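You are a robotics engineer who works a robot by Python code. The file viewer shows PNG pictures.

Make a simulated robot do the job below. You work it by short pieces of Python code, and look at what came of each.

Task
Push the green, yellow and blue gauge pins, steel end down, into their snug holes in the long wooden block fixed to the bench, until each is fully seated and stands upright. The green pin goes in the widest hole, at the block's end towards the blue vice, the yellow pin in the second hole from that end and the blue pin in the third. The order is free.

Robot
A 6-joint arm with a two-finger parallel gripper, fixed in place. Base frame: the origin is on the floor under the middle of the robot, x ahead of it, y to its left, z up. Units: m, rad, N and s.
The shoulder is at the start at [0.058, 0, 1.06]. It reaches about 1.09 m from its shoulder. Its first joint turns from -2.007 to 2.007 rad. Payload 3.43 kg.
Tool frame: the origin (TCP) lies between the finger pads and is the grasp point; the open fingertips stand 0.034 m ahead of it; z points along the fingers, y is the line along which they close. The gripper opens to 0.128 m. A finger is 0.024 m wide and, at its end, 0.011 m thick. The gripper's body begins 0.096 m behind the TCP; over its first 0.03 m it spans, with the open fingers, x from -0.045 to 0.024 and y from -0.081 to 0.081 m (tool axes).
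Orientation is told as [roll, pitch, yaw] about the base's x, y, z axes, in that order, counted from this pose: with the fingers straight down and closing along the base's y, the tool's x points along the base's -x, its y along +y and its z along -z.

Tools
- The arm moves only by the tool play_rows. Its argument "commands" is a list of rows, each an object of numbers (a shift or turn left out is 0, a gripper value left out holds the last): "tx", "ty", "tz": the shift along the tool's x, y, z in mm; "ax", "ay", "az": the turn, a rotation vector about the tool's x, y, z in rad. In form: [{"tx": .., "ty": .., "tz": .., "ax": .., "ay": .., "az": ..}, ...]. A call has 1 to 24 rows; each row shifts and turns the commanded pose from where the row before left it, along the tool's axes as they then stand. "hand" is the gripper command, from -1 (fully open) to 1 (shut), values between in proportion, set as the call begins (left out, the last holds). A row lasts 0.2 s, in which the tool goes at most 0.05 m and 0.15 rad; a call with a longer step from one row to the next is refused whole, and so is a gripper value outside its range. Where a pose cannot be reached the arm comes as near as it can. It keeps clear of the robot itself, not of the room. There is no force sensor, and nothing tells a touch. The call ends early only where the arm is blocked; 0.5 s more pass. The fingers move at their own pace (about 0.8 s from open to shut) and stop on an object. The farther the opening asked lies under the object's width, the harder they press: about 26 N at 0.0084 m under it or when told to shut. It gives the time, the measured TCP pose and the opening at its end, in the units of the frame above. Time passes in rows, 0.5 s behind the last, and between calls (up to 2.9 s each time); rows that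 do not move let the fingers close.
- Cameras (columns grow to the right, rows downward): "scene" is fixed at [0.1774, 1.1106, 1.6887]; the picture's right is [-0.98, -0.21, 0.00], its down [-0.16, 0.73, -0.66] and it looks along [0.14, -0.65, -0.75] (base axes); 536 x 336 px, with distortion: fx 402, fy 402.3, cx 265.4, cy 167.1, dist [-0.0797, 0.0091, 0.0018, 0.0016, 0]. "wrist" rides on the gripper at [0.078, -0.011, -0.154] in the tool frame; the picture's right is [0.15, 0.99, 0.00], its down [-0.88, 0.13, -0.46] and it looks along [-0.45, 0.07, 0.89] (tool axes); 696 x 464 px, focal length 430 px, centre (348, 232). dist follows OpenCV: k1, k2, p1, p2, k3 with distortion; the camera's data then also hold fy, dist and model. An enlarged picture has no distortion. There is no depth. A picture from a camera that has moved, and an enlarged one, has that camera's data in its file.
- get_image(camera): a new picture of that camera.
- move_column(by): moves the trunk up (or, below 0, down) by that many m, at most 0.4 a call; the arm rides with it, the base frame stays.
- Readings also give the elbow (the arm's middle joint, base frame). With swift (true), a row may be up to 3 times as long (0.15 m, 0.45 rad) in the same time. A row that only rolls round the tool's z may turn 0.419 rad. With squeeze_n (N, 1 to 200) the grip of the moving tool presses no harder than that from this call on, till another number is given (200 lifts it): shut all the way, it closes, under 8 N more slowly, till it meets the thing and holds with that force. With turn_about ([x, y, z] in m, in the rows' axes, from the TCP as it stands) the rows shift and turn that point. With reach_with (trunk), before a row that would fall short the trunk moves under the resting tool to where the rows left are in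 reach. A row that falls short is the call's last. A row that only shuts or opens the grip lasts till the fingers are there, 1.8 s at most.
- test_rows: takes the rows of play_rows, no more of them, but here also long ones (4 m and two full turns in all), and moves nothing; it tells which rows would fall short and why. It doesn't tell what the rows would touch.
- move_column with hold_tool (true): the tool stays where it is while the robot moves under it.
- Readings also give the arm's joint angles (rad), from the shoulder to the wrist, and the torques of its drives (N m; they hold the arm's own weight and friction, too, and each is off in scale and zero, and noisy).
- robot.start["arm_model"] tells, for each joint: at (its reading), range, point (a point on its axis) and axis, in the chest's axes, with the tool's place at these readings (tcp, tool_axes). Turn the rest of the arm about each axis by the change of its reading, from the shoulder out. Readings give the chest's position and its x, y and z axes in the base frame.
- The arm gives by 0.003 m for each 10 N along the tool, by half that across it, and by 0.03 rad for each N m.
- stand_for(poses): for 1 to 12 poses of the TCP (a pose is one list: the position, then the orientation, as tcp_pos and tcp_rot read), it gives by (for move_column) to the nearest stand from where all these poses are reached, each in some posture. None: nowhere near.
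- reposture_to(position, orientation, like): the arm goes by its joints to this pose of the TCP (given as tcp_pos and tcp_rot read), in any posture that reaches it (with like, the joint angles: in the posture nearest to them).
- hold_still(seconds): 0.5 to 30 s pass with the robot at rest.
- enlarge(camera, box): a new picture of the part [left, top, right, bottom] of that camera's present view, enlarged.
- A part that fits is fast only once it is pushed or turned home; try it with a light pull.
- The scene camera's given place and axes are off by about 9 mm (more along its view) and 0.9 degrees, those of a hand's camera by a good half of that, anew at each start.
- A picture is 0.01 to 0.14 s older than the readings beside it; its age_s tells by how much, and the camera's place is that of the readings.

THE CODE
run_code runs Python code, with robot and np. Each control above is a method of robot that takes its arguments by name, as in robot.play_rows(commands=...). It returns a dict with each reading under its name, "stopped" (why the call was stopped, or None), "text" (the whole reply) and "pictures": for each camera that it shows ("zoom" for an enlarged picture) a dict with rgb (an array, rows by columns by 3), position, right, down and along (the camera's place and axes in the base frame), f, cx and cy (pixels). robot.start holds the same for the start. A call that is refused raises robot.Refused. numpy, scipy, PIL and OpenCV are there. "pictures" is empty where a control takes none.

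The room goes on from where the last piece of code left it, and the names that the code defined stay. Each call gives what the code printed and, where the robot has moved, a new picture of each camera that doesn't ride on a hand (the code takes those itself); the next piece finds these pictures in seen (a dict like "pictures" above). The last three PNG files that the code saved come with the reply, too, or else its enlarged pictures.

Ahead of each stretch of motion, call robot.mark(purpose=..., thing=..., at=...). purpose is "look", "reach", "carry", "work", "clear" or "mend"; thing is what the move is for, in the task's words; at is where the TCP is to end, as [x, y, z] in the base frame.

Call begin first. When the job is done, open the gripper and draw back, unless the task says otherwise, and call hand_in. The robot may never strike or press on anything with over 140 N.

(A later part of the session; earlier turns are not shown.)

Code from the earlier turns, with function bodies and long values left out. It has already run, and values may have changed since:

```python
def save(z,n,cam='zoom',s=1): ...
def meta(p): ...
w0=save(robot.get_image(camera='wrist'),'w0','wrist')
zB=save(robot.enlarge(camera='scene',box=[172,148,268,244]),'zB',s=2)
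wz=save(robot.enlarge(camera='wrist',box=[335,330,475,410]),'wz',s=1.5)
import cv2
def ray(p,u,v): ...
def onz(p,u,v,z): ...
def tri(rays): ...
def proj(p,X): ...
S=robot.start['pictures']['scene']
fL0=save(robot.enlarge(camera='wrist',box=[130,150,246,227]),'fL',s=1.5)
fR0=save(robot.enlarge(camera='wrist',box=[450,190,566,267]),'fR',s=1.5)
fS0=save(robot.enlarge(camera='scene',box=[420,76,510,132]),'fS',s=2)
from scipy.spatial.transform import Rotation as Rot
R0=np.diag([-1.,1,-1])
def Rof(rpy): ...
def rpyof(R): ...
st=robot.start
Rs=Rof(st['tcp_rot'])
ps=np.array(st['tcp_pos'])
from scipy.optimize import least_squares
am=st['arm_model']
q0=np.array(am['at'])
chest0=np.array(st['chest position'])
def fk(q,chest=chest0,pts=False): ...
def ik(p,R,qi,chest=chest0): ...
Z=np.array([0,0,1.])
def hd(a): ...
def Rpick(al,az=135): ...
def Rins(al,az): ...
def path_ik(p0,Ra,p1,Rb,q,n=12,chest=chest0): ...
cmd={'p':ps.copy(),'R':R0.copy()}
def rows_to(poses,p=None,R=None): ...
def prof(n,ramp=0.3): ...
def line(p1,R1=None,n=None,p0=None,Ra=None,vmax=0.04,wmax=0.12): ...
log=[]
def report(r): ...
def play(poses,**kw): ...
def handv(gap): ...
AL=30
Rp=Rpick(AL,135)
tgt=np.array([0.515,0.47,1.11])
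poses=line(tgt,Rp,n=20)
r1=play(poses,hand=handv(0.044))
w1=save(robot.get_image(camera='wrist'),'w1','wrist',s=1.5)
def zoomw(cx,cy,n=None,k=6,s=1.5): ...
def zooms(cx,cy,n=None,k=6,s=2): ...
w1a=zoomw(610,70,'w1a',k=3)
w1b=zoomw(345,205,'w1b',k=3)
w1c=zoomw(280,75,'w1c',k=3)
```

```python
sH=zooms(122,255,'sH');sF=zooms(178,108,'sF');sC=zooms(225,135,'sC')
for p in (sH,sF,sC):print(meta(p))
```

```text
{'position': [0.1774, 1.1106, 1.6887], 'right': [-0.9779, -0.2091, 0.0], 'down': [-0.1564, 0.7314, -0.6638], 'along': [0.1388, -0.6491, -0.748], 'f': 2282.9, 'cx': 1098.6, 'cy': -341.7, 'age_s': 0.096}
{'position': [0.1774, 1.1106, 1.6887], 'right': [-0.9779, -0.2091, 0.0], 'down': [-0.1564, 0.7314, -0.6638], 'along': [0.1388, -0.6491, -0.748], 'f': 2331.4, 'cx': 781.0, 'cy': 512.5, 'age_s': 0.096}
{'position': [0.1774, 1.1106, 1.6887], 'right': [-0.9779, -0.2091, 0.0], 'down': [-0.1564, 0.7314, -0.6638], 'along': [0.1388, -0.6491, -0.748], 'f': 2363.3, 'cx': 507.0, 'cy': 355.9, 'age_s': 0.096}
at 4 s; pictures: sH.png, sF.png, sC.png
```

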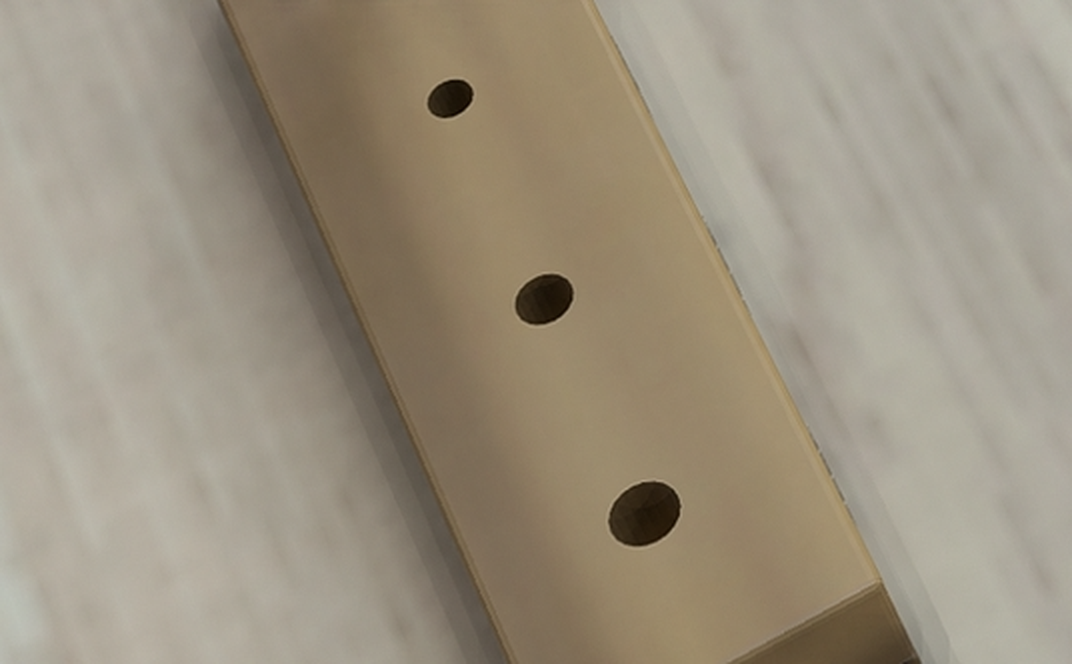

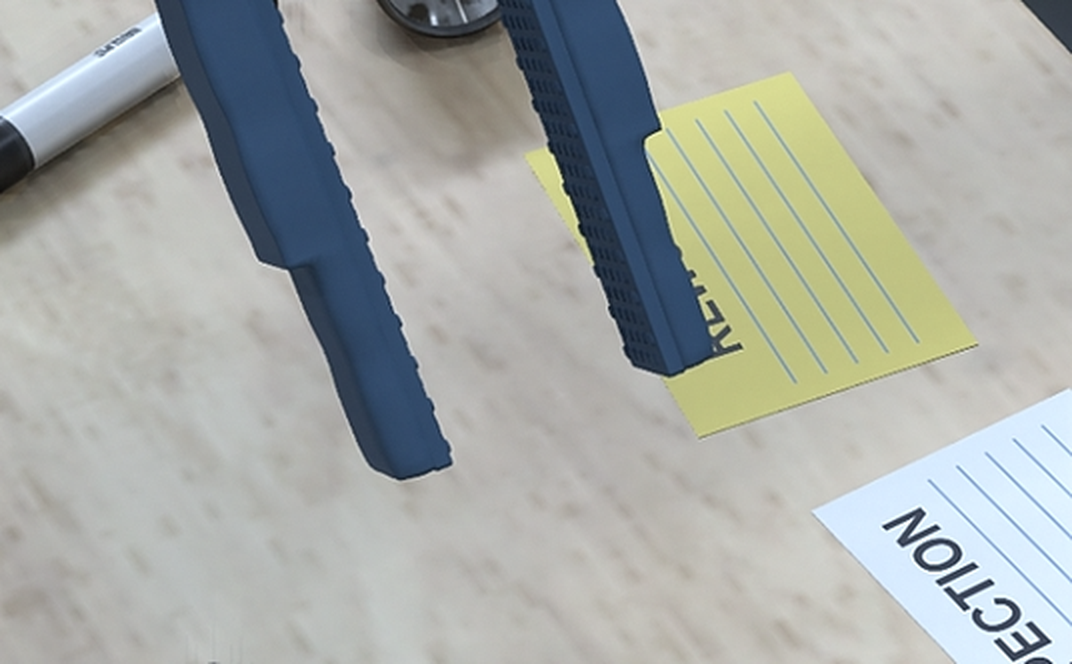

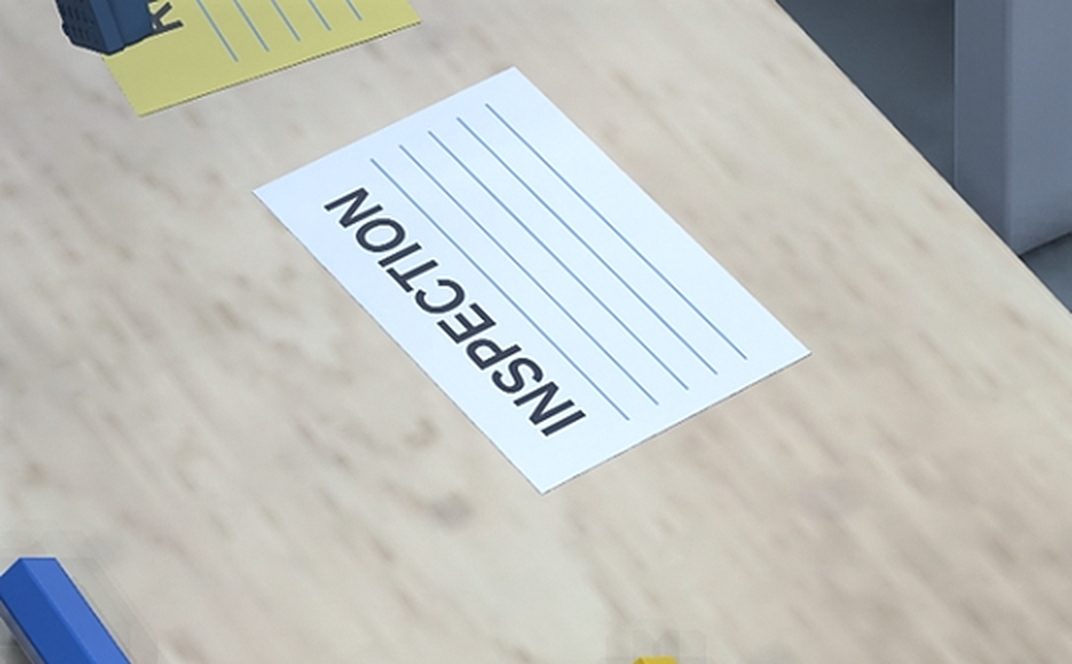

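```python
w1d=zoomw(165,240,'w1d',k=4);w1e=zoomw(610,200,'w1e',k=4);sB=zooms(190,175,'sB')
for p in (w1d,w1e,sB):print(meta(p))
```

```text
{'position': [0.5139, 0.4531, 1.283], 'right': [0.6097, 0.7893, 0.0721], 'down': [0.7926, -0.6078, -0.0488], 'along': [0.0053, 0.0869, -0.9962], 'f': 1719.2, 'cx': 1080.0, 'cy': 200.0, 'age_s': 0.033}
{'position': [0.5139, 0.4531, 1.283], 'right': [0.6097, 0.7893, 0.0721], 'down': [0.7926, -0.6078, -0.0488], 'along': [0.0053, 0.0869, -0.9962], 'f': 1719.2, 'cx': -696.0, 'cy': 360.0, 'age_s': 0.033}
{'position': [0.1774, 1.1106, 1.6887], 'right': [-0.9779, -0.2091, 0.0], 'down': [-0.1564, 0.7314, -0.6638], 'along': [0.1388, -0.6491, -0.748], 'f': 2363.3, 'cx': 714.5, 'cy': 119.2, 'age_s': 0.096}
at 4 s; pictures: w1d.png, w1e.png, sB.png
```

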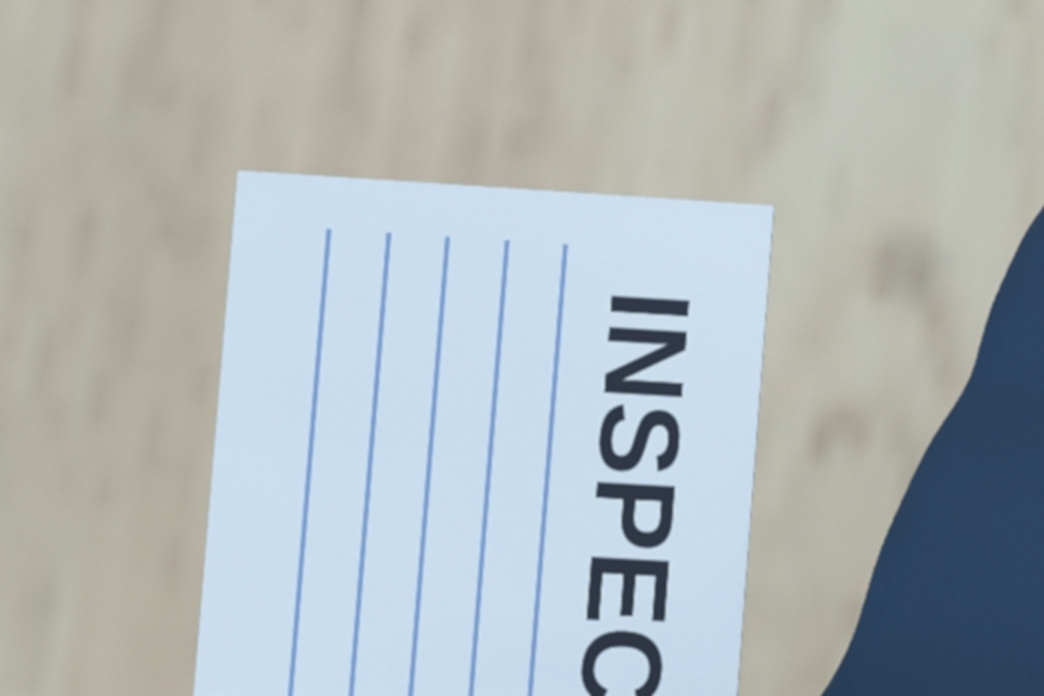

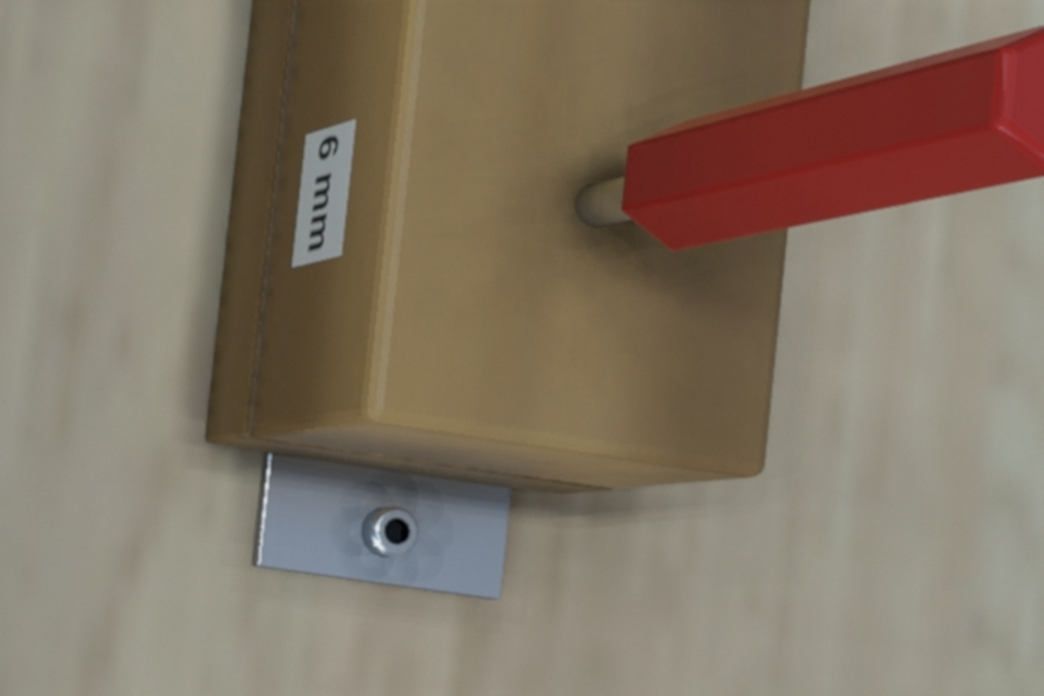

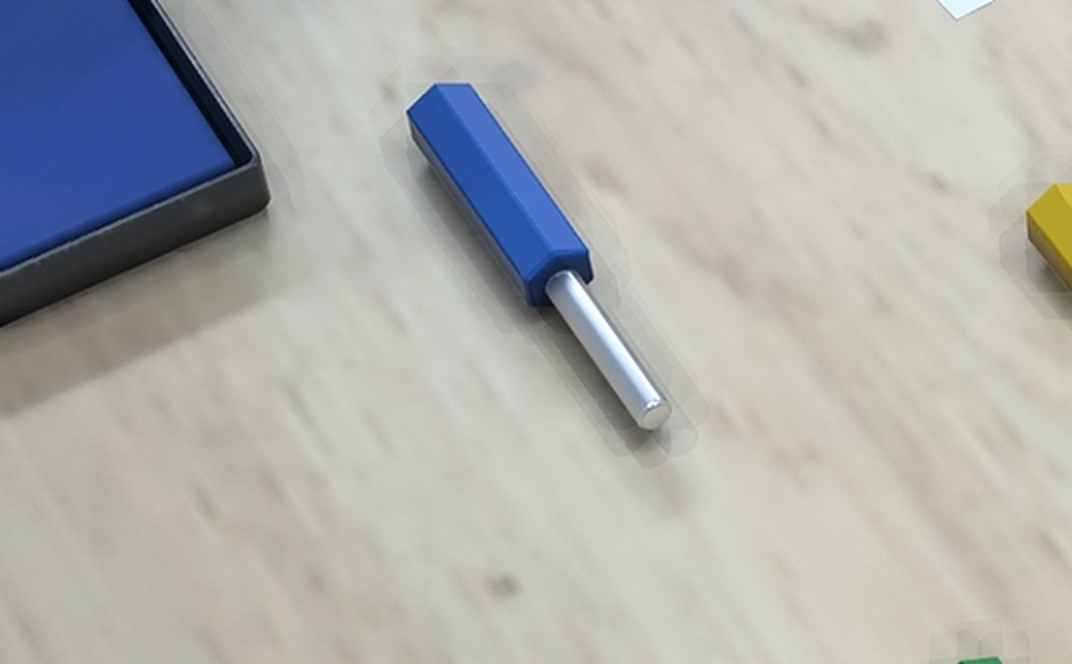

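```python
def camR(p): 
    M=np.c_[p['right'],p['down'],p['along']];U,_,Vt=np.linalg.svd(M);return U@Vt
for w,r,c in ((w0,st,R0),(w1,r1,Rp)):
    Rm=Rof(r['tcp_rot']);print(Rm.T@(w['position']-np.array(r['tcp_pos'])),(Rm.T@camR(w)).T.ravel(),'\n',c.T@(w['position']-np.array(r['tcp_pos'])),(c.T@camR(w)).T.ravel())
    pf,Rf=fk(np.array(r['joint angles']),np.array(r['chest position']));print('fk',pf,r['tcp_pos'],Rf.T@(w['position']-pf),(Rf.T@camR(w)).T.ravel())
def fit_hole(p,u,v,rad,dbg=False):
    g=p['rgb'].astype(float)@np.array([.5,.4,.1]);pts=[]
    from scipy.ndimage import map_coordinates
    for a in np.linspace(0,2*np.pi,72,endpoint=False):
        rr=np.arange(rad*0.45,rad*1.6,0.1)
        val=map_coordinates(g,[v-0.5+rr*np.sin(a),u-0.5+rr*np.cos(a)],order=1,mode='nearest')
        from scipy.ndimage import gaussian_filter1d
        d=gaussian_filter1d(val,6,order=1);i=np.argmax(d);pts.append((u+rr[i]*np.cos(a),v+rr[i]*np.sin(a)))
    pts=np.array(pts,np.float32);pts=pts[(pts[:,1]>2)]
    e=cv2.fitEllipse(pts);return e
HS=[fit_hole(sH,u/2,v/2,r/2) for u,v,r in ((644,513,35),(544,299,28),(450,98,22))]
HW=[fit_hole(w1a,u/1.5,v/1.5,r/1.5) for u,v,r in ((787,25,30),(761,277,25),(735,532,21))]
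print(HS,HW)
```

```text
[ 0.0769 -0.0118 -0.1542] [ 0.1477  0.989   0.0001 -0.8809  0.1315 -0.4546 -0.4496  0.0671  0.8907] 
 [ 0.0771 -0.0119 -0.1541] [ 0.1467  0.9892 -0.0008 -0.8806  0.1302 -0.4556 -0.4506  0.0675  0.8902]
fk [-0.0605  0.4487  1.2159] [-0.0607, 0.45, 1.2163] [ 0.0772 -0.0108 -0.1546] [ 0.1467  0.9892 -0.0023 -0.8808  0.1296 -0.4554 -0.4502  0.0688  0.8903]
[ 0.0778 -0.0126 -0.1541] [ 0.1457  0.9893  0.0011 -0.8814  0.1303 -0.4541 -0.4494  0.0652  0.8909] 
 [ 0.0776 -0.0126 -0.1543] [ 0.146   0.9893  0.0011 -0.882   0.1307 -0.4528 -0.4481  0.0652  0.8916]
fk [0.5153 0.4686 1.1092] [0.5158, 0.469, 1.1106] [ 0.0787 -0.0126 -0.1553] [ 0.1475  0.9891 -0.0023 -0.8806  0.1303 -0.4556 -0.4504  0.0692  0.8902]
[((322.3175048828125, 257.0417785644531), (29.84593391418457, 37.93528366088867), 57.436588287353516), ((272.13421630859375, 149.7658233642578), (23.41080093383789, 30.59970474243164), 60.46438980102539), ((225.17193603515625, 49.40011978149414), (17.657129287719727, 23.87120819091797), 62.243919372558594)] [((525.0195922851562, 19.01319694519043), (34.67979049682617, 41.11384582519531), 98.7947998046875), ((507.5602111816406, 184.70477294921875), (32.549442291259766, 34.971893310546875), 152.27549743652344), ((490.1017150878906, 355.0960693359375), (26.39503288269043, 28.229583740234375), 156.4911651611328)]
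at 4 s; pictures: none, as the robot has not moved
```

```python
Cn_t=np.array([0.0777,-0.0115,-0.1543])
al_=np.array([-0.450,0.0672,0.8905]);al_/=np.linalg.norm(al_);ri_=np.cross(al_,[0,0,-1.]);ri_=-ri_/np.linalg.norm(ri_)
if ri_[1]<0: ri_=-ri_
Cn_R=np.c_[ri_,np.cross(al_,ri_),al_];print(Cn_R.T)
SR0=camR(S);Sp0=np.array(S['position'])
views={}
def add_view(name,r,w,pc=None,Rc=None):
    P=[np.array(r['tcp_pos'])];RR=[Rof(r['tcp_rot'])]
    if w is not None:
        Rw=camR(w)@Cn_R.T;RR.append(Rw)
    if Rc is not None: RR.append(Rc)
    Rm=Rot.from_matrix(np.array(RR)).mean().as_matrix()
    if w is not None: P.append(np.array(w['position'])-Rm@Cn_t)
    if pc is not None: P.append(pc)
    views[name]=dict(p=np.mean(P,0),R=Rm,gap=r['finger_gap'],raw=P)
add_view('0',st,w0,None,R0);add_view('1',r1,w1,cmd['p'].copy(),Rp)
obs=[]
def ob(cam,view,p,name,u,v,s=1,sig=1.0):
    # normalised image coordinates; sig in pixels of the picture
    if 'dist' in p:
        K=np.array([[p['f'],0,p['cx']],[0,p['fy'],p['cy']],[0,0,1.]]);x,y=cv2.undistortPoints(np.array([[[u/s,v/s]]],float),K,np.array(p['dist']))[0,0]
    else: x,y=(u/s-p['cx'])/p['f'],(v/s-p['cy'])/p['f']
    obs.append((cam,view,name,x,y,sig/p['f']))
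ob('w','0',fL0,'F-+',765,99,1.5,3);ob('w','0',fL0,'F--',761,528,1.5,8);ob('w','0',fR0,'F++',353,91,1.5,3);ob('w','0',fR0,'F+-',226,474,1.5,3)
ob('s','0',fS0,'F--',262,125,2,1.5);ob('s','0',fS0,'F-+',396,143,2,1.5)
ob('w','1',w1b,'F-+',350,209,1.5,1.5);ob('w','1',w1b,'F++',781,271,1.5,1.5);ob('w','1',w1b,'F+-',740,462,1.5,4)
ob('s','1',sF,'F-+',667,377,2,1.5);ob('s','1',sF,'F++',453,463,2,1.5);ob('s','1',sF,'F--',632,365,2,3)
for n,a,b in (('Bc1',(238,170),(811,353)),('Bc2',(773,206),(542,493)),('Bl1',(329,229),(746,358)),('Bl5',(566,244.5),(629,420))):
    ob('w','1',w1d,n,*a,1.5,1);ob('s',None,sC,n,*b,2,0.7)
ob('w','1',w1b,'Bspot',750,67,1.5,1.5);ob('s',None,sB,'Bspot',502,586,2,1.5)
ob('w','1',w1b,'btip',526,102,1.5,1.5);ob('s',None,sB,'btip',656,415,2,1)
ob('w','1',w1b,'brf',499,324,1.5,1.5);ob('s',None,sB,'brf',554,251,2,1)
ob('w','1',w1b,'brb',462,634,1.5,1.5);ob('s',None,sB,'brb',437,84,2,1)
ob('w','1',w1c,'ytip',383,104,1.5,4);ob('s',None,zB,'ytip',782,300,2,1);ob('w','0',wz,'ytip',213,335,1.5,3)
ob('s',None,zB,'gtip',738,612,2,1);ob('w','0',wz,'gtip',862,353,1.5,3)
ob('w','1',w1c,'yrf',341,307,1.5,1.5);ob('s',None,zB,'yrf',714,207,2,1)
ob('w','1',w1c,'yrb',299,610,1.5,1.5);ob('s',None,zB,'yrb',633,100,2,1)
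ob('w','1',w1c,'grb',785,166,1.5,1.5);ob('s',None,zB,'grb',578,378,2,1)
for n,e in zip(('Hg','Hy','Hb'),HS): ob('s',None,sH,n,*e[0],1,0.4)
ob('w','1',w1a,'Hg',787,25,1.5,1.5)
for n,e in zip(('Hy','Hb'),HW[1:]): ob('w','1',w1a,n,*e[0],1,0.5)
def BA(verbose=True,extra=None):
    names=sorted({o[2] for o in obs if o[2][0]!='F'});vn=list(views)
    def unpack(x):
        C=dict(wt=Cn_t+x[0:3],wR=Rot.from_rotvec(x[3:6]).as_matrix()@Cn_R,sp=Sp0+x[6:9],sR=Rot.from_rotvec(x[9:12]).as_matrix()@SR0,fa=0.012+x[12],fe=x[13],fL=0.034+x[14],zb=x[15],zh=x[16])
        C['V']={v:(views[v]['p']+x[17+6*i:20+6*i],Rot.from_rotvec(x[20+6*i:23+6*i]).as_matrix()@views[v]['R']) for i,v in enumerate(vn)}
        k=17+6*len(vn);C['X']={n:x[k+3*i:k+3*i+3] for i,n in enumerate(names)};return C
    def res(x):
        C=unpack(x);r=[]
        for cam,v,n,ox,oy,sg in obs:
            if n[0]=='F':
                sy=1 if n[1]=='+' else -1;sx=1 if n[2]=='+' else -1
                X=C['V'][v][0]+C['V'][v][1]@np.array([sx*C['fa'],sy*(views[v]['gap']/2+C['fe']),C['fL']])
            elif n[0]=='T': X=C['V'][v][0]+C['V'][v][1]@C['X'][n]
            else: X=C['X'][n]
            if cam=='w': p,R=C['V'][v];d=(R@C['wR']).T@(X-p-R@C['wt'])
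            else: d=C['sR'].T@(X-C['sp'])
            r+=[(d[0]/d[2]-ox)/sg,(d[1]/d[2]-oy)/sg]
        r+=list(x[0:3]/0.004)+list(x[3:6]/0.007)+list(x[6:9]/0.008)+list(x[9:12]/0.012)+[x[12]/0.0004,x[13]/0.0008,x[14]/0.0005]
        for i,v in enumerate(vn): r+=list(x[17+6*i:20+6*i]/0.0004)+list(x[20+6*i:23+6*i]/0.001)
        for n in names:
            if n[0]=='B': r.append((C['X'][n][2]-C['zb'])/0.0003)
            if n[0]=='H': r.append((C['X'][n][2]-C['zh'])/0.0001)
        if extra: r+=extra(C)
        return np.array(r)
    x0=np.zeros(17+6*len(vn)+3*len(names));x0[15]=0.9;x0[16]=0.94
    for i,n in enumerate(names): x0[17+6*len(vn)+3*i:][:3]=[0.04,0,0.06] if n[0]=='T' else [0.5,0.6,0.92]
    s=least_squares(res,x0,x_scale=0.001);s=least_squares(res,s.x,x_scale=0.001,loss='soft_l1',f_scale=2)
    C=unpack(s.x);sd=np.sqrt(np.diag(np.linalg.pinv(s.jac.T@s.jac)));C['x']=s.x
    if verbose:
        print('cost',s.cost,'wrist',s.x[:6],'sd',sd[:6],'\nscene',s.x[6:12],'sd',sd[6:12],'\nfinger',s.x[12:15],'zb,zh',s.x[15:17],sd[15:17])
        for i,n in enumerate(names): print(n,C['X'][n],sd[17+6*len(vn)+3*i:][:3])
        for i,v in enumerate(vn): print('view',v,s.x[17+6*i:23+6*i])
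        print([(o[0],o[1],o[2],s.fun[2*i:2*i+2].round(1).tolist()) for i,o in enumerate(obs) if np.abs(s.fun[2*i:2*i+2]).max()>2])
    return C
C=BA()
```

```text
[[ 0.1477  0.989   0.    ]
 [-0.8807  0.1315 -0.455 ]
 [-0.45    0.0672  0.8905]]
cost 9.620975582918692 wrist [ 0.0046 -0.0026 -0.     -0.0019 -0.0105 -0.0019] sd [0.0005 0.0006 0.0008 0.0025 0.0021 0.0017] 
scene [-0.0004 -0.0026 -0.0059  0.0077  0.0077 -0.0073] sd [0.0027 0.0021 0.0026 0.0035 0.0021 0.0022] 
finger [-0.0003  0.0007 -0.0001] zb,zh [0.8996 0.9411] [0.0011 0.0009]
Bc1 [0.3795 0.3389 0.8996] [0.0006 0.0008 0.0012]
Bc2 [0.4294 0.396  0.8995] [0.0006 0.0007 0.0012]
Bl1 [0.3941 0.3439 0.8996] [0.0006 0.0008 0.0012]
Bl5 [0.416  0.3691 0.8995] [0.0006 0.0008 0.0012]
Bspot [0.4778 0.5713 0.8996] [0.0007 0.0008 0.0011]
Hb [0.5836 0.7319 0.9411] [0.0008 0.0008 0.0009]
Hg [0.5129 0.8027 0.941 ] [0.0009 0.0008 0.0009]
Hy [0.5483 0.7673 0.9411] [0.0008 0.0008 0.0009]
brb [0.5315 0.4547 0.9167] [0.0007 0.0008 0.0013]
brf [0.4895 0.4965 0.9177] [0.0007 0.0007 0.0011]
btip [0.4575 0.5284 0.9088] [0.0006 0.0007 0.0011]
grb [0.3757 0.5821 0.9174] [0.0007 0.0007 0.0011]
gtip [0.3027 0.6549 0.9079] [0.0009 0.0011 0.0015]
yrb [0.3899 0.4552 0.9169] [0.0007 0.0008 0.0014]
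yrf [0.3478 0.4969 0.9155] [0.0007 0.0008 0.0013]
ytip [0.3165 0.5281 0.908 ] [0.0008 0.0009 0.0012]
view 0 [-0.0001 -0.      0.0001 -0.     -0.0003 -0.0002]
view 1 [ 0.0001  0.     -0.0001  0.0001 -0.0001  0.0002]
[]
at 4 s; pictures: none, as the robot has not moved
```

```python
X=C['X']
def pick_pose(back,front,tip,clear=0.0013,d=0.027):
    u=tip-back;az=np.degrees(np.arctan2(u[1],u[0]));u=hd(az);R=Rpick(AL,az)
    n=np.cross(Z,u);c=np.mean([back,front,tip],0);f=front-n*((front-c)@n)
    p=f-(d+0.0116)*u;p[2]=C['zb']+0.0354+clear
    return p,R
pb,Rb=pick_pose(X['brb'],X['brf'],X['btip']);print(pb)
robot.mark(purpose='reach',thing='blue gauge pin',at=pb.tolist())
r2=play(line(pb+0.012*Z,Rb,n=8))
w2=save(robot.get_image(camera='wrist'),'w2','wrist',s=1.5);add_view('2',r2,w2,cmd['p'].copy(),cmd['R'].copy())
w2a=zoomw(350,160,'w2a',k=2.2);s2=zooms(185,160,'s2')
```

```text
[0.5168 0.4692 0.9363]
t 6.3 stopped None pos [0.5174 0.4685 0.9493] err mm [ 0.56 -0.72  1.04] rot err [0.0019 0.0043 0.0009] gap 0.0435
  q [-0.606, 0.672, 0.0, 1.48, 0.569, 1.162, 1.114] tau [0.33, -28.24, -0.04, -10.64, 0.33, 0.23, -0.03] chest [0.0579, 0.0005, 1.0595]
at 7 s; pictures: scene, w2.png, w2a.png, s2.png
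```

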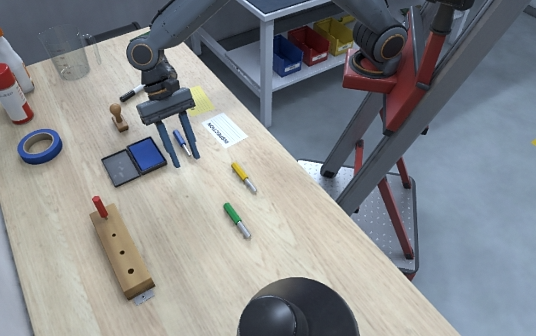

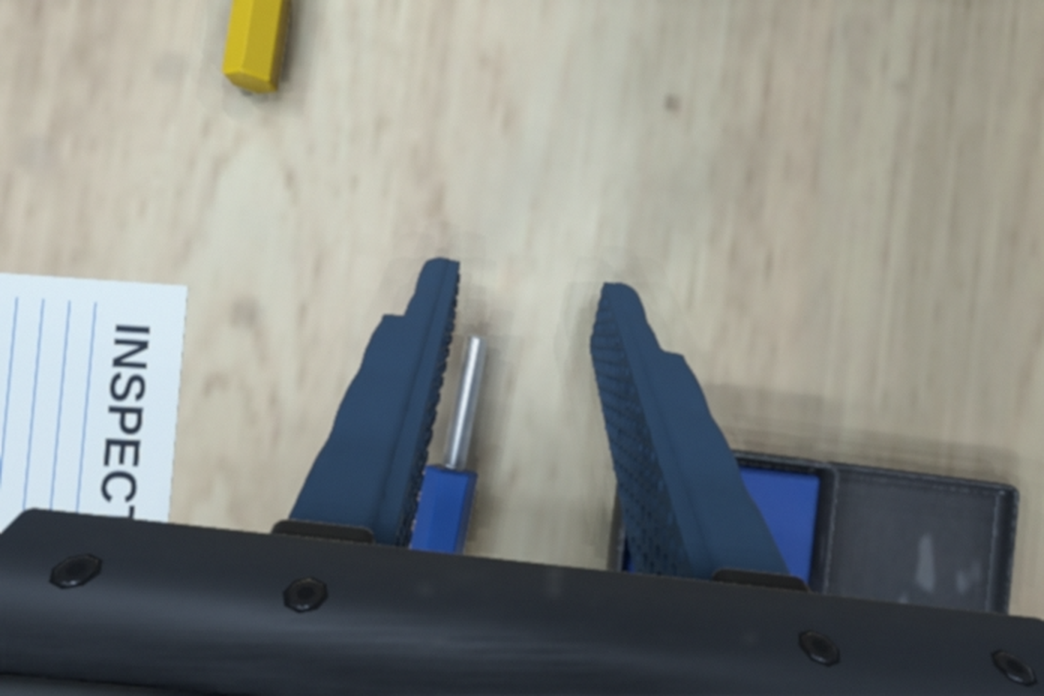

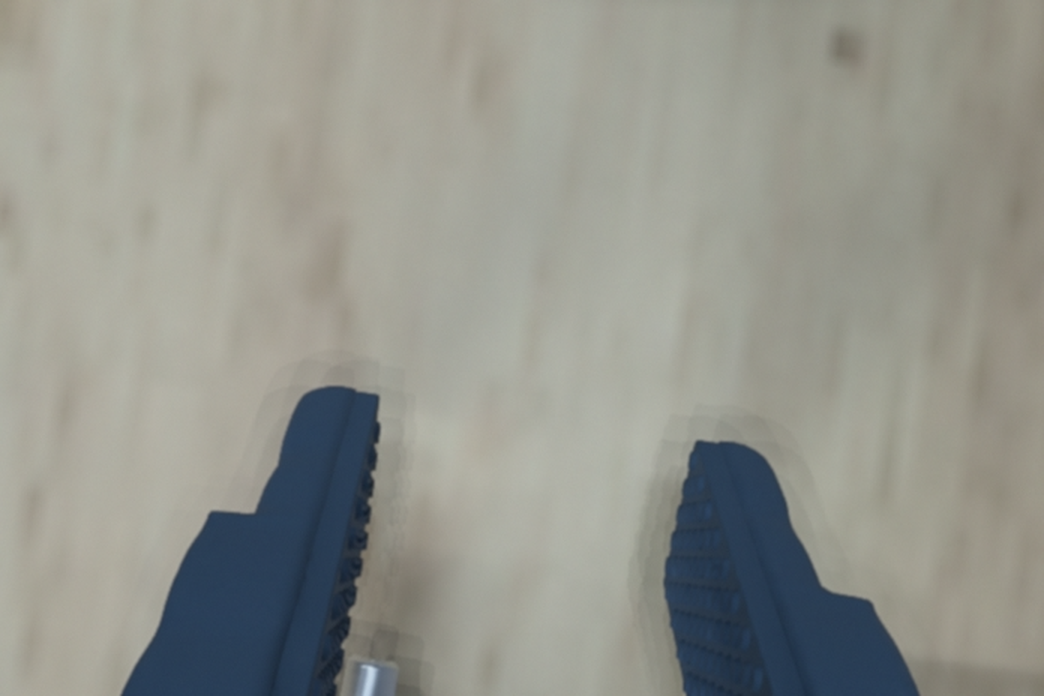

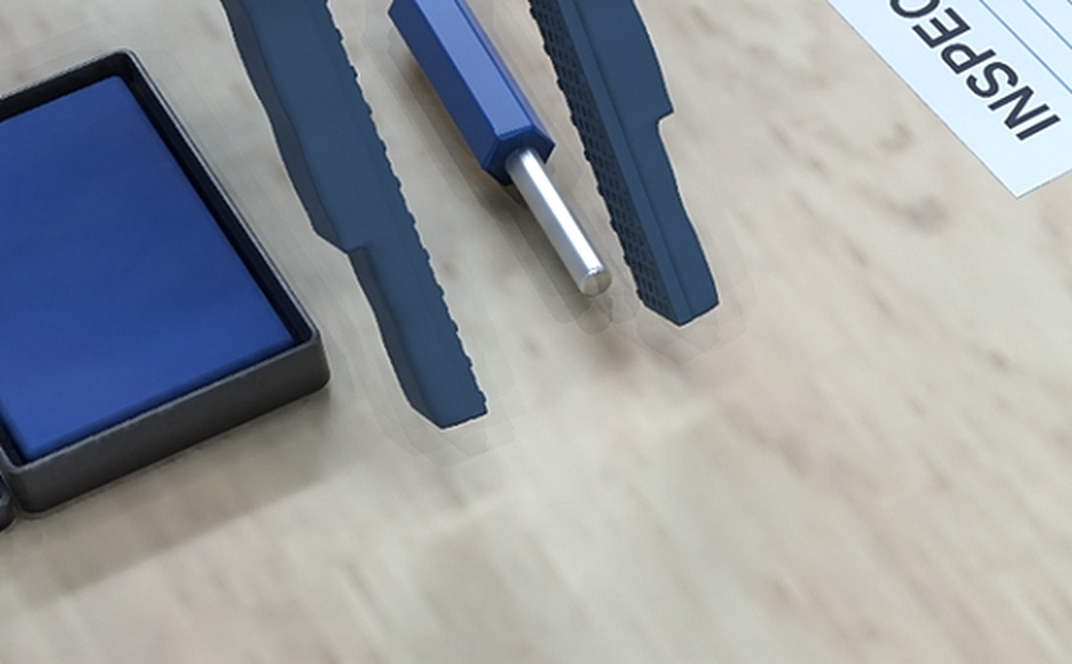

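```python
w2b=zoomw(305,290,'w2b',k=2.6);s2b=zooms(182,143,'s2b');s2c=zooms(220,190,'s2c',k=3)
print(meta(w2b),meta(s2b))
```

```text
{'position': [0.515, 0.4543, 1.1218], 'right': [0.6093, 0.7897, 0.0716], 'down': [0.7929, -0.6076, -0.0467], 'along': [0.0066, 0.0853, -0.9963], 'f': 1116.2, 'cx': 459.7, 'cy': 81.4, 'age_s': 0.052} {'position': [0.1774, 1.1106, 1.6887], 'right': [-0.9779, -0.2091, 0.0], 'down': [-0.1564, 0.7314, -0.6638], 'along': [0.1388, -0.6491, -0.748], 'f': 2355.6, 'cx': 761.2, 'cy': 309.1, 'age_s': 0.082}
at 7 s; pictures: w2b.png, s2b.png, s2c.png
```

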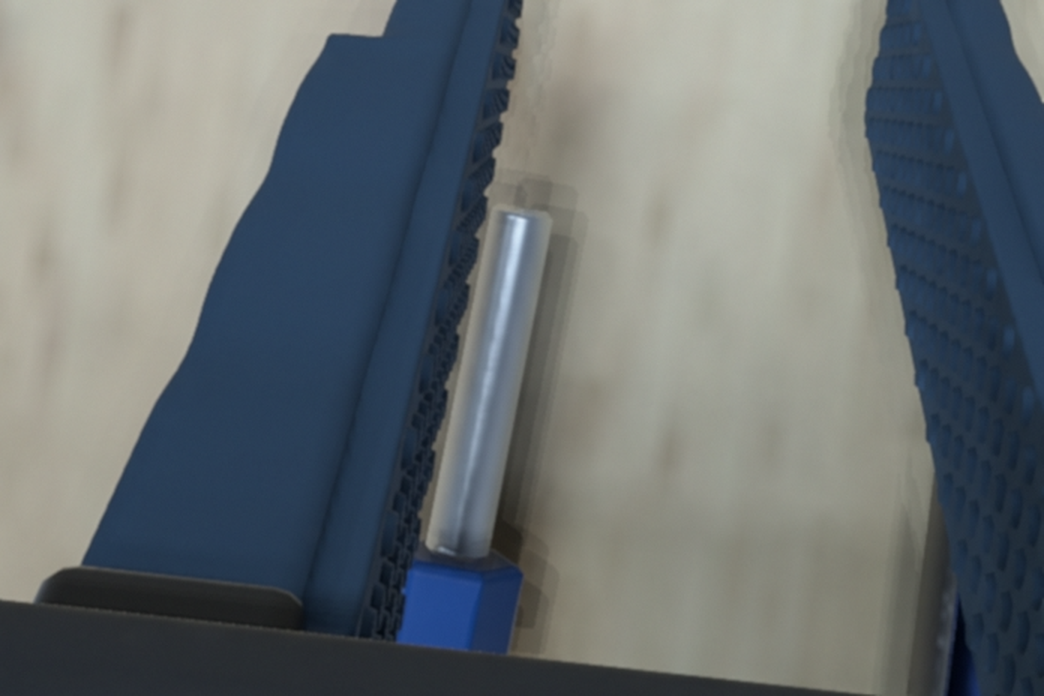

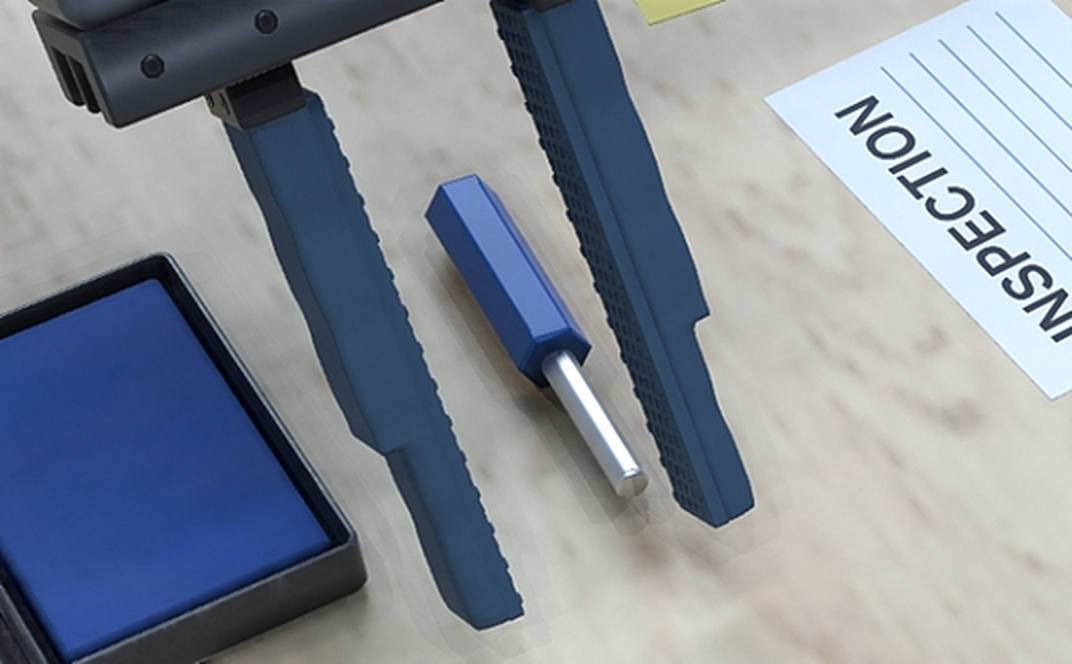

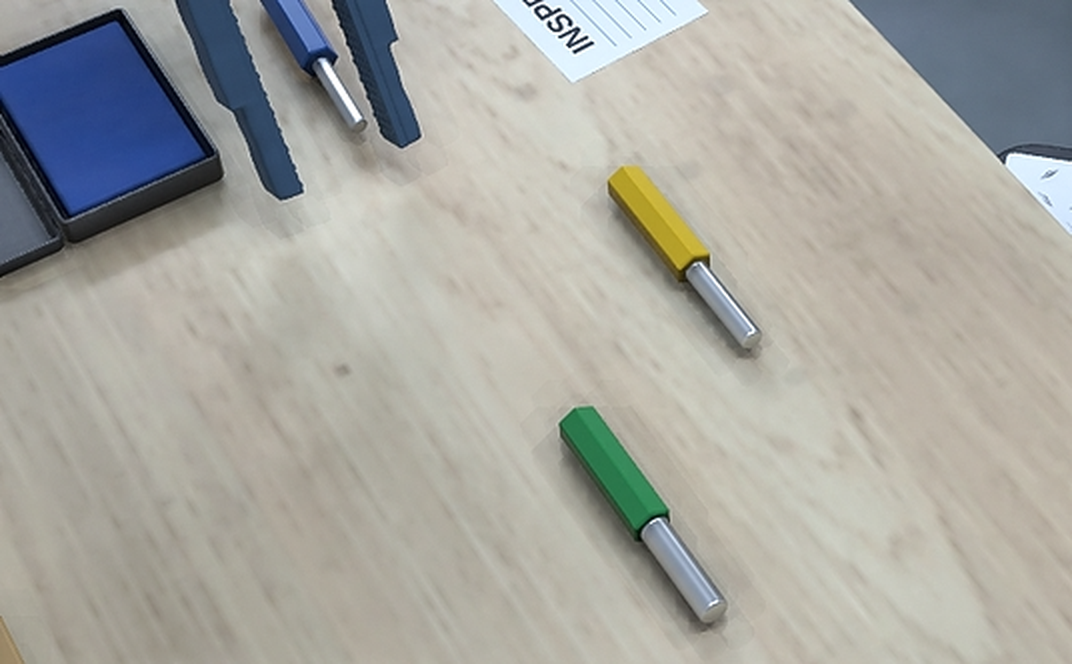

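```python
ob('s',None,s2b,'b2tip',632,485,2,1);ob('w','2',w2b,'b2tip',524,214,1.5,2)
ob('s',None,s2b,'b2f1',535,341,2,1.5);ob('w','2',w2b,'b2f1',484,574,1.5,2)
ob('s',None,s2b,'b2f2',570,331,2,1.5);ob('w','2',w2b,'b2f2',413,566,1.5,2)
ob('w','2',w2a,'Bspot',846,46,1.5,1.5)
ob('w','2',w2,'Bc2',187.5,286,1.5,0.5);ob('w','2',w2,'Bl5',96,302.5,1.5,0.7);ob('w','2',w2,'yrb',246,70,1.5,0.8)
ob('s','2',s2b,'F-+',716,528,2,1.5);ob('s','2',s2b,'F++',523,614,2,1.5)
C=BA()
def cpic(p,view=None):
    q=dict(p)
    if view is None: R=C['sR'];pos=C['sp']
    else:
        pv,Rv=C['V'][view] if isinstance(view,str) else view
        R=Rv@C['wR'];pos=pv+Rv@C['wt']
    q.update(position=pos,right=R[:,0],down=R[:,1],along=R[:,2]);return q
q=cpic(s2b)
for u,v in ((441,184),(474,175),(535,341),(570,331)):print(onz(q,u/2,v/2,0.9146))
```

```text
cost 13.65878404090776 wrist [ 0.0046 -0.0025 -0.0003 -0.0014 -0.0102 -0.002 ] sd [0.0004 0.0005 0.0007 0.0022 0.0019 0.0016] 
scene [ 0.0005 -0.0026 -0.0057  0.008   0.0088 -0.0078] sd [0.0025 0.002  0.0021 0.0028 0.0018 0.0021] 
finger [-0.0003  0.0007 -0.0001] zb,zh [0.8989 0.9408] [0.0008 0.0008]
Bc1 [0.3793 0.3385 0.8989] [0.0005 0.0006 0.0009]
Bc2 [0.4292 0.3957 0.8989] [0.0004 0.0005 0.0008]
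Bl1 [0.3939 0.3435 0.8989] [0.0005 0.0006 0.0009]
Bl5 [0.4158 0.3687 0.8988] [0.0005 0.0006 0.0009]
Bspot [0.4775 0.571  0.8989] [0.0005 0.0005 0.0008]
Hb [0.5835 0.7318 0.9408] [0.0006 0.0006 0.0008]
Hg [0.5129 0.8027 0.9408] [0.0008 0.0006 0.0009]
Hy [0.5482 0.7672 0.9408] [0.0007 0.0006 0.0008]
b2f1 [0.5432 0.4182 0.9165] [0.0006 0.0007 0.0016]
b2f2 [0.5373 0.4116 0.9145] [0.0006 0.0007 0.0016]
b2tip [0.5112 0.4484 0.9076] [0.0005 0.0006 0.0011]
brb [0.5315 0.4544 0.9161] [0.0006 0.0007 0.0011]
brf [0.4894 0.4963 0.9172] [0.0005 0.0006 0.001 ]
btip [0.4574 0.5283 0.9084] [0.0005 0.0006 0.0009]
grb [0.3756 0.582  0.9171] [0.0006 0.0006 0.001 ]
gtip [0.3026 0.6549 0.9077] [0.0009 0.0009 0.0015]
yrb [0.3899 0.4552 0.9156] [0.0006 0.0005 0.0012]
yrf [0.3476 0.4968 0.9151] [0.0006 0.0006 0.0012]
ytip [0.3164 0.5281 0.9078] [0.0007 0.0008 0.0011]
view 0 [-0.0001 -0.      0.0001 -0.     -0.0002 -0.0002]
view 1 [ 0.0001 -0.     -0.0004 -0.0001 -0.0002  0.0002]
view 2 [ 0.      0.0001  0.0003  0.0002  0.0001 -0.    ]
[]
[0.5828 0.3721 0.9146]
[0.5763 0.3676 0.9146]
[0.544  0.4165 0.9146]
[0.5373 0.4118 0.9146]
at 7 s; pictures: none, as the robot has not moved
```

```python
chk=zooms(182,143);print('change',np.abs(chk['rgb'].astype(float)-s2b['rgb']).mean())
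pb,Rb=pick_pose(np.array([0.5796,0.3699,0.9]),np.array([0.5404,0.4145,0.9]),np.array([0.5112,0.4484,0.9]),clear=0.0015);print(pb)
def bez(P,Ra,R1,n,rs=(0,1),ramp=0.3):
    P=[np.array(p,float) for p in P];ts=np.linspace(0,1,400)
    from math import comb
    B=sum(comb(len(P)-1,i)*((1-ts)**(len(P)-1-i)*ts**i)[:,None]*P[i] for i in range(len(P)))
    L=np.r_[0,np.cumsum(np.linalg.norm(np.diff(B,axis=0),axis=1))];L/=L[-1]
    rv=Rot.from_matrix(R1@Ra.T).as_rotvec();out=[]
    for s in prof(n,ramp):
        p=np.array([np.interp(s,L,B[:,k]) for k in range(3)]);f=np.clip((s-rs[0])/(rs[1]-rs[0]),0,1)
        out.append((p,Rot.from_rotvec(rv*f).as_matrix()@Ra))
    return out
robot.mark(purpose='reach',thing='blue gauge pin',at=pb.tolist())
r3=play(bez([cmd['p'],cmd['p']+[0.005,-0.02,0.008],pb+0.03*Z,pb],cmd['R'],Rb,8,(0,0.8)))
w3=save(robot.get_image(camera='wrist'),'w3','wrist',s=1.5);add_view('3',r3,w3,cmd['p'].copy(),cmd['R'].copy())
w3a=zoomw(350,190,'w3a',k=2.2);s3=zooms(182,138,'s3')
```

```text
change 0.8298305160942276
[0.5659 0.3855 0.9358]
t 8.8 stopped None pos [0.5657 0.3849 0.9367] err mm [-0.19 -0.61  0.92] rot err [-0.001   0.0003 -0.0035] gap 0.0435
  q [-0.456, 0.668, 0.0, 1.522, 0.555, 1.162, 1.033] tau [0.14, -27.05, 0.11, -10.28, 0.27, 0.19, 0.04] chest [0.0579, 0.0004, 1.0595]
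at 9 s; pictures: scene, w3.png, w3a.png, s3.png
```

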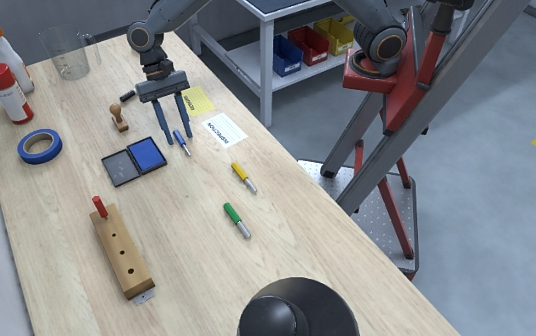

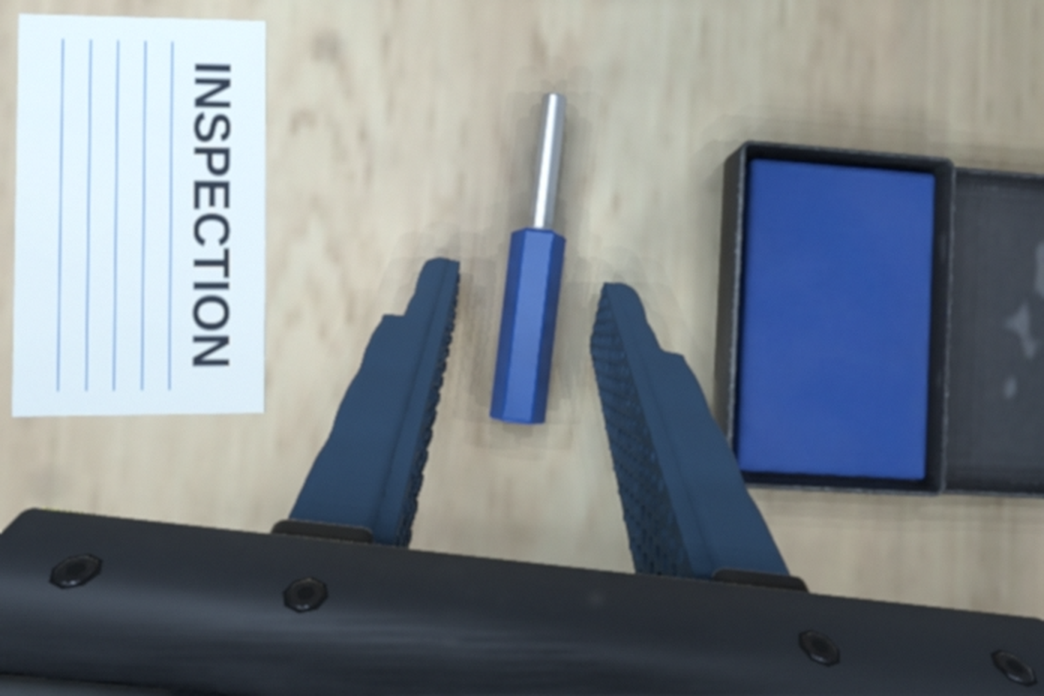

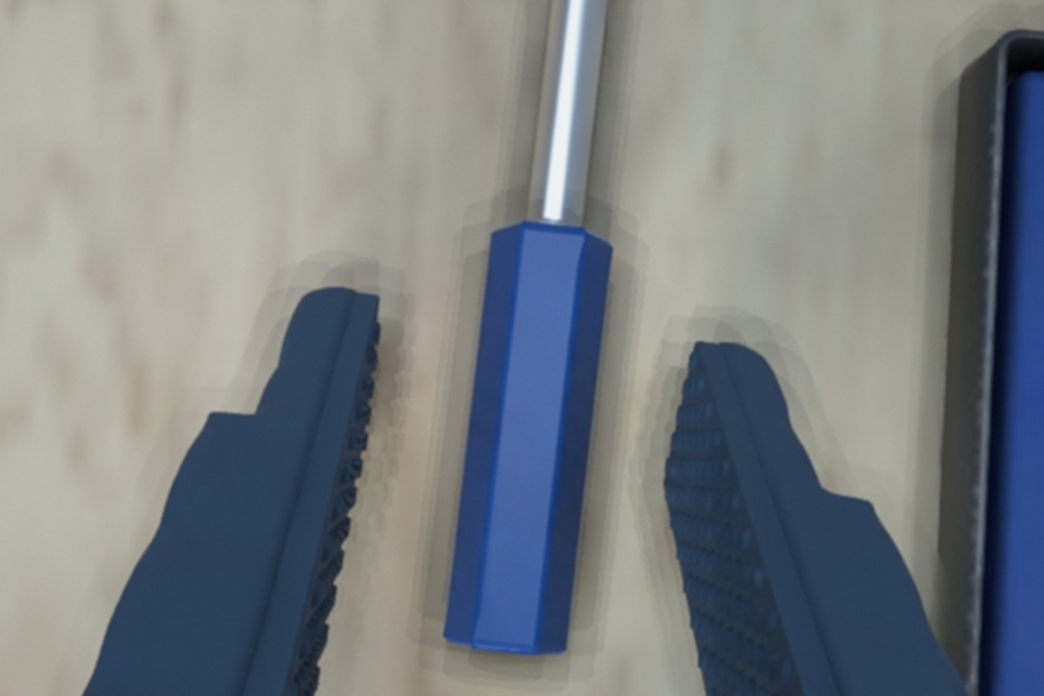

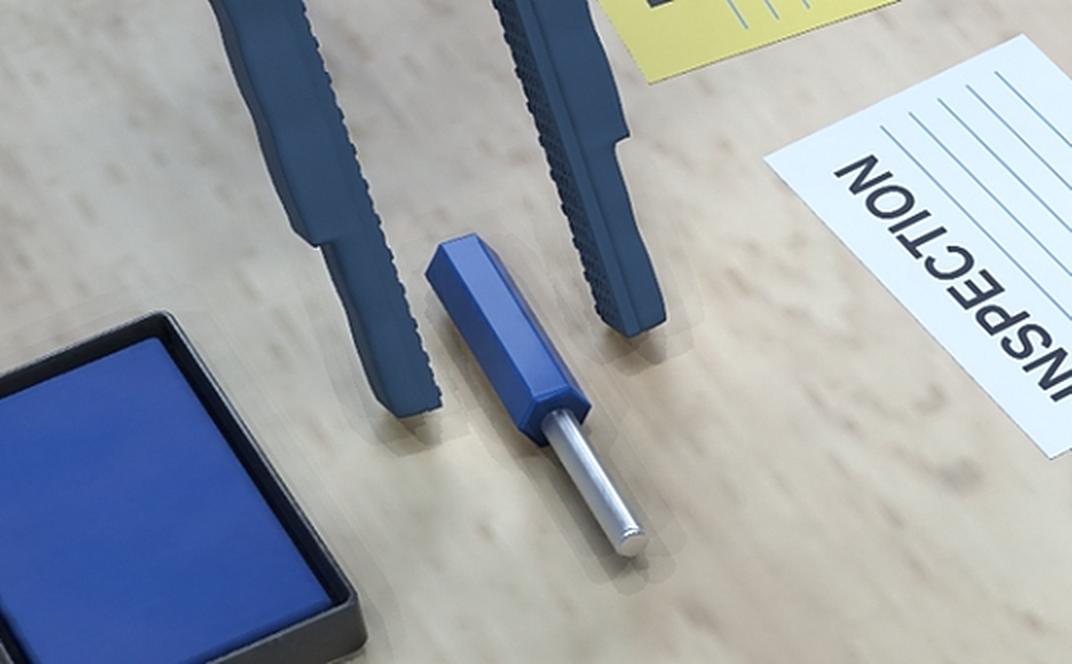

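```python
ob('w','3',w3,'Bc1',19.5,14,1.5,0.5);ob('w','3',w3,'Bc2',266,21,1.5,0.5);ob('w','3',w3,'Bc3',263.5,412,1.5,0.5);ob('w','3',w3,'Bc4',12.5,417,1.5,0.5)
ob('s',None,sC,'Bc3',252,191,2,0.7);ob('s',None,sC,'Bc4',514,67,2,0.7)
ob('w','3',w3a,'b2f1',584,229,1.5,1.5);ob('w','3',w3a,'b2f2',524,223,1.5,1.5);ob('w','3',w3,'b2tip',555.5,94,1.5,0.8)
ob('w','3',w3a,'b2b1',537,653,1.5,1.5);ob('w','3',w3a,'b2b2',474,647,1.5,1.5)
ob('s',None,s2b,'b2b1',441,184,2,1);ob('s',None,s2b,'b2b2',474,175,2,1)
ob('s','3',s3,'F-+',631,337,2,1.5);ob('s','3',s3,'F++',441,405,2,1.5)
C=BA();X=C['X']
pv,Rv=C['V']['3']
for n in ('b2tip','b2f1','b2f2','b2b1','b2b2'):print(n,Rv.T@(X[n]-pv))
print('lowest corner',pv+Rv@[-0.012,0,0.034])
```

```text
cost 20.874366468594353 wrist [ 0.0045 -0.0025 -0.0002 -0.0015 -0.0099 -0.0022] sd [0.0004 0.0004 0.0007 0.0019 0.0018 0.0015] 
scene [-0.0006 -0.0023 -0.0063  0.0072  0.0079 -0.0069] sd [0.0022 0.0017 0.0017 0.0022 0.0015 0.0018] 
finger [-0.0003  0.0007 -0.0001] zb,zh [0.8995 0.9409] [0.0007 0.0008]
Bc1 [0.3795 0.3389 0.8995] [0.0004 0.0005 0.0007]
Bc2 [0.4293 0.3961 0.8996] [0.0004 0.0004 0.0007]
Bc3 [0.5249 0.3129 0.8996] [0.0005 0.0005 0.0008]
Bc4 [0.4754 0.2555 0.8994] [0.0005 0.0006 0.0008]
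Bl1 [0.394  0.344  0.8996] [0.0004 0.0005 0.0007]
Bl5 [0.4159 0.3692 0.8995] [0.0004 0.0005 0.0007]
Bspot [0.4774 0.5711 0.8995] [0.0005 0.0005 0.0007]
Hb [0.5833 0.732  0.9409] [0.0006 0.0005 0.0008]
Hg [0.5126 0.8028 0.9409] [0.0007 0.0005 0.0008]
Hy [0.548  0.7674 0.9409] [0.0007 0.0005 0.0008]
b2b1 [0.5825 0.374  0.9166] [0.0005 0.0005 0.001 ]
b2b2 [0.5764 0.3681 0.9153] [0.0005 0.0005 0.001 ]
b2f1 [0.5432 0.4181 0.9159] [0.0004 0.0004 0.001 ]
b2f2 [0.5371 0.4122 0.9155] [0.0004 0.0004 0.001 ]
b2tip [0.5106 0.4492 0.9093] [0.0004 0.0005 0.0009]
brb [0.5313 0.4548 0.9166] [0.0005 0.0006 0.001 ]
brf [0.4893 0.4965 0.9176] [0.0005 0.0005 0.0009]
btip [0.4574 0.5285 0.9087] [0.0005 0.0005 0.0009]
grb [0.3755 0.5822 0.9173] [0.0006 0.0006 0.001 ]
gtip [0.3025 0.6549 0.9076] [0.0008 0.0009 0.0015]
yrb [0.3899 0.4555 0.9161] [0.0006 0.0005 0.0012]
yrf [0.3476 0.4969 0.9155] [0.0006 0.0006 0.0011]
ytip [0.3164 0.5281 0.9079] [0.0007 0.0008 0.0011]
view 0 [-0.0001 -0.      0.0001 -0.     -0.0003 -0.0002]
view 1 [ 0.      0.0001 -0.0003  0.0001 -0.0001  0.0003]
view 2 [-0.0001  0.0003  0.0005  0.0002  0.0002 -0.0001]
view 3 [ 0.0002 -0.0005 -0.0003 -0.0001 -0.0002  0.0001]
[]
b2tip [0.06   0.0002 0.0654]
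b2f1 [0.0245 0.0045 0.0373]
b2f2 [ 0.0239 -0.004   0.0374]
b2b1 [-0.0263  0.0052  0.0071]
b2b2 [-0.0273 -0.0032  0.0081]
lowest corner [0.5616 0.39   0.9005]
at 9 s; pictures: none, as the robot has not moved
```

```python
robot.mark(purpose='reach',thing='blue gauge pin',at=cmd['p'].tolist())
hold=lambda n=1:[(cmd['p'].copy(),cmd['R'].copy())]*n
r4=play(hold(1),hand=1)
w4=save(robot.get_image(camera='wrist'),'w4','wrist',s=1.5)
w4a=zoomw(355,170,'w4a',k=1.9);s4=zooms(182,138,'s4')
```

```text
t 9.9 stopped None pos [0.5657 0.3854 0.9364] err mm [-0.19 -0.11  0.62] rot err [-0.001   0.0003 -0.0035] gap 0.0165
  q [-0.457, 0.668, 0.0, 1.522, 0.555, 1.161, 1.033] tau [0.99, -26.72, -0.21, -10.93, 0.27, 0.28, -0.1] chest [0.0579, 0.0004, 1.0595]
at 10 s; pictures: scene, w4.png, w4a.png, s4.png
```

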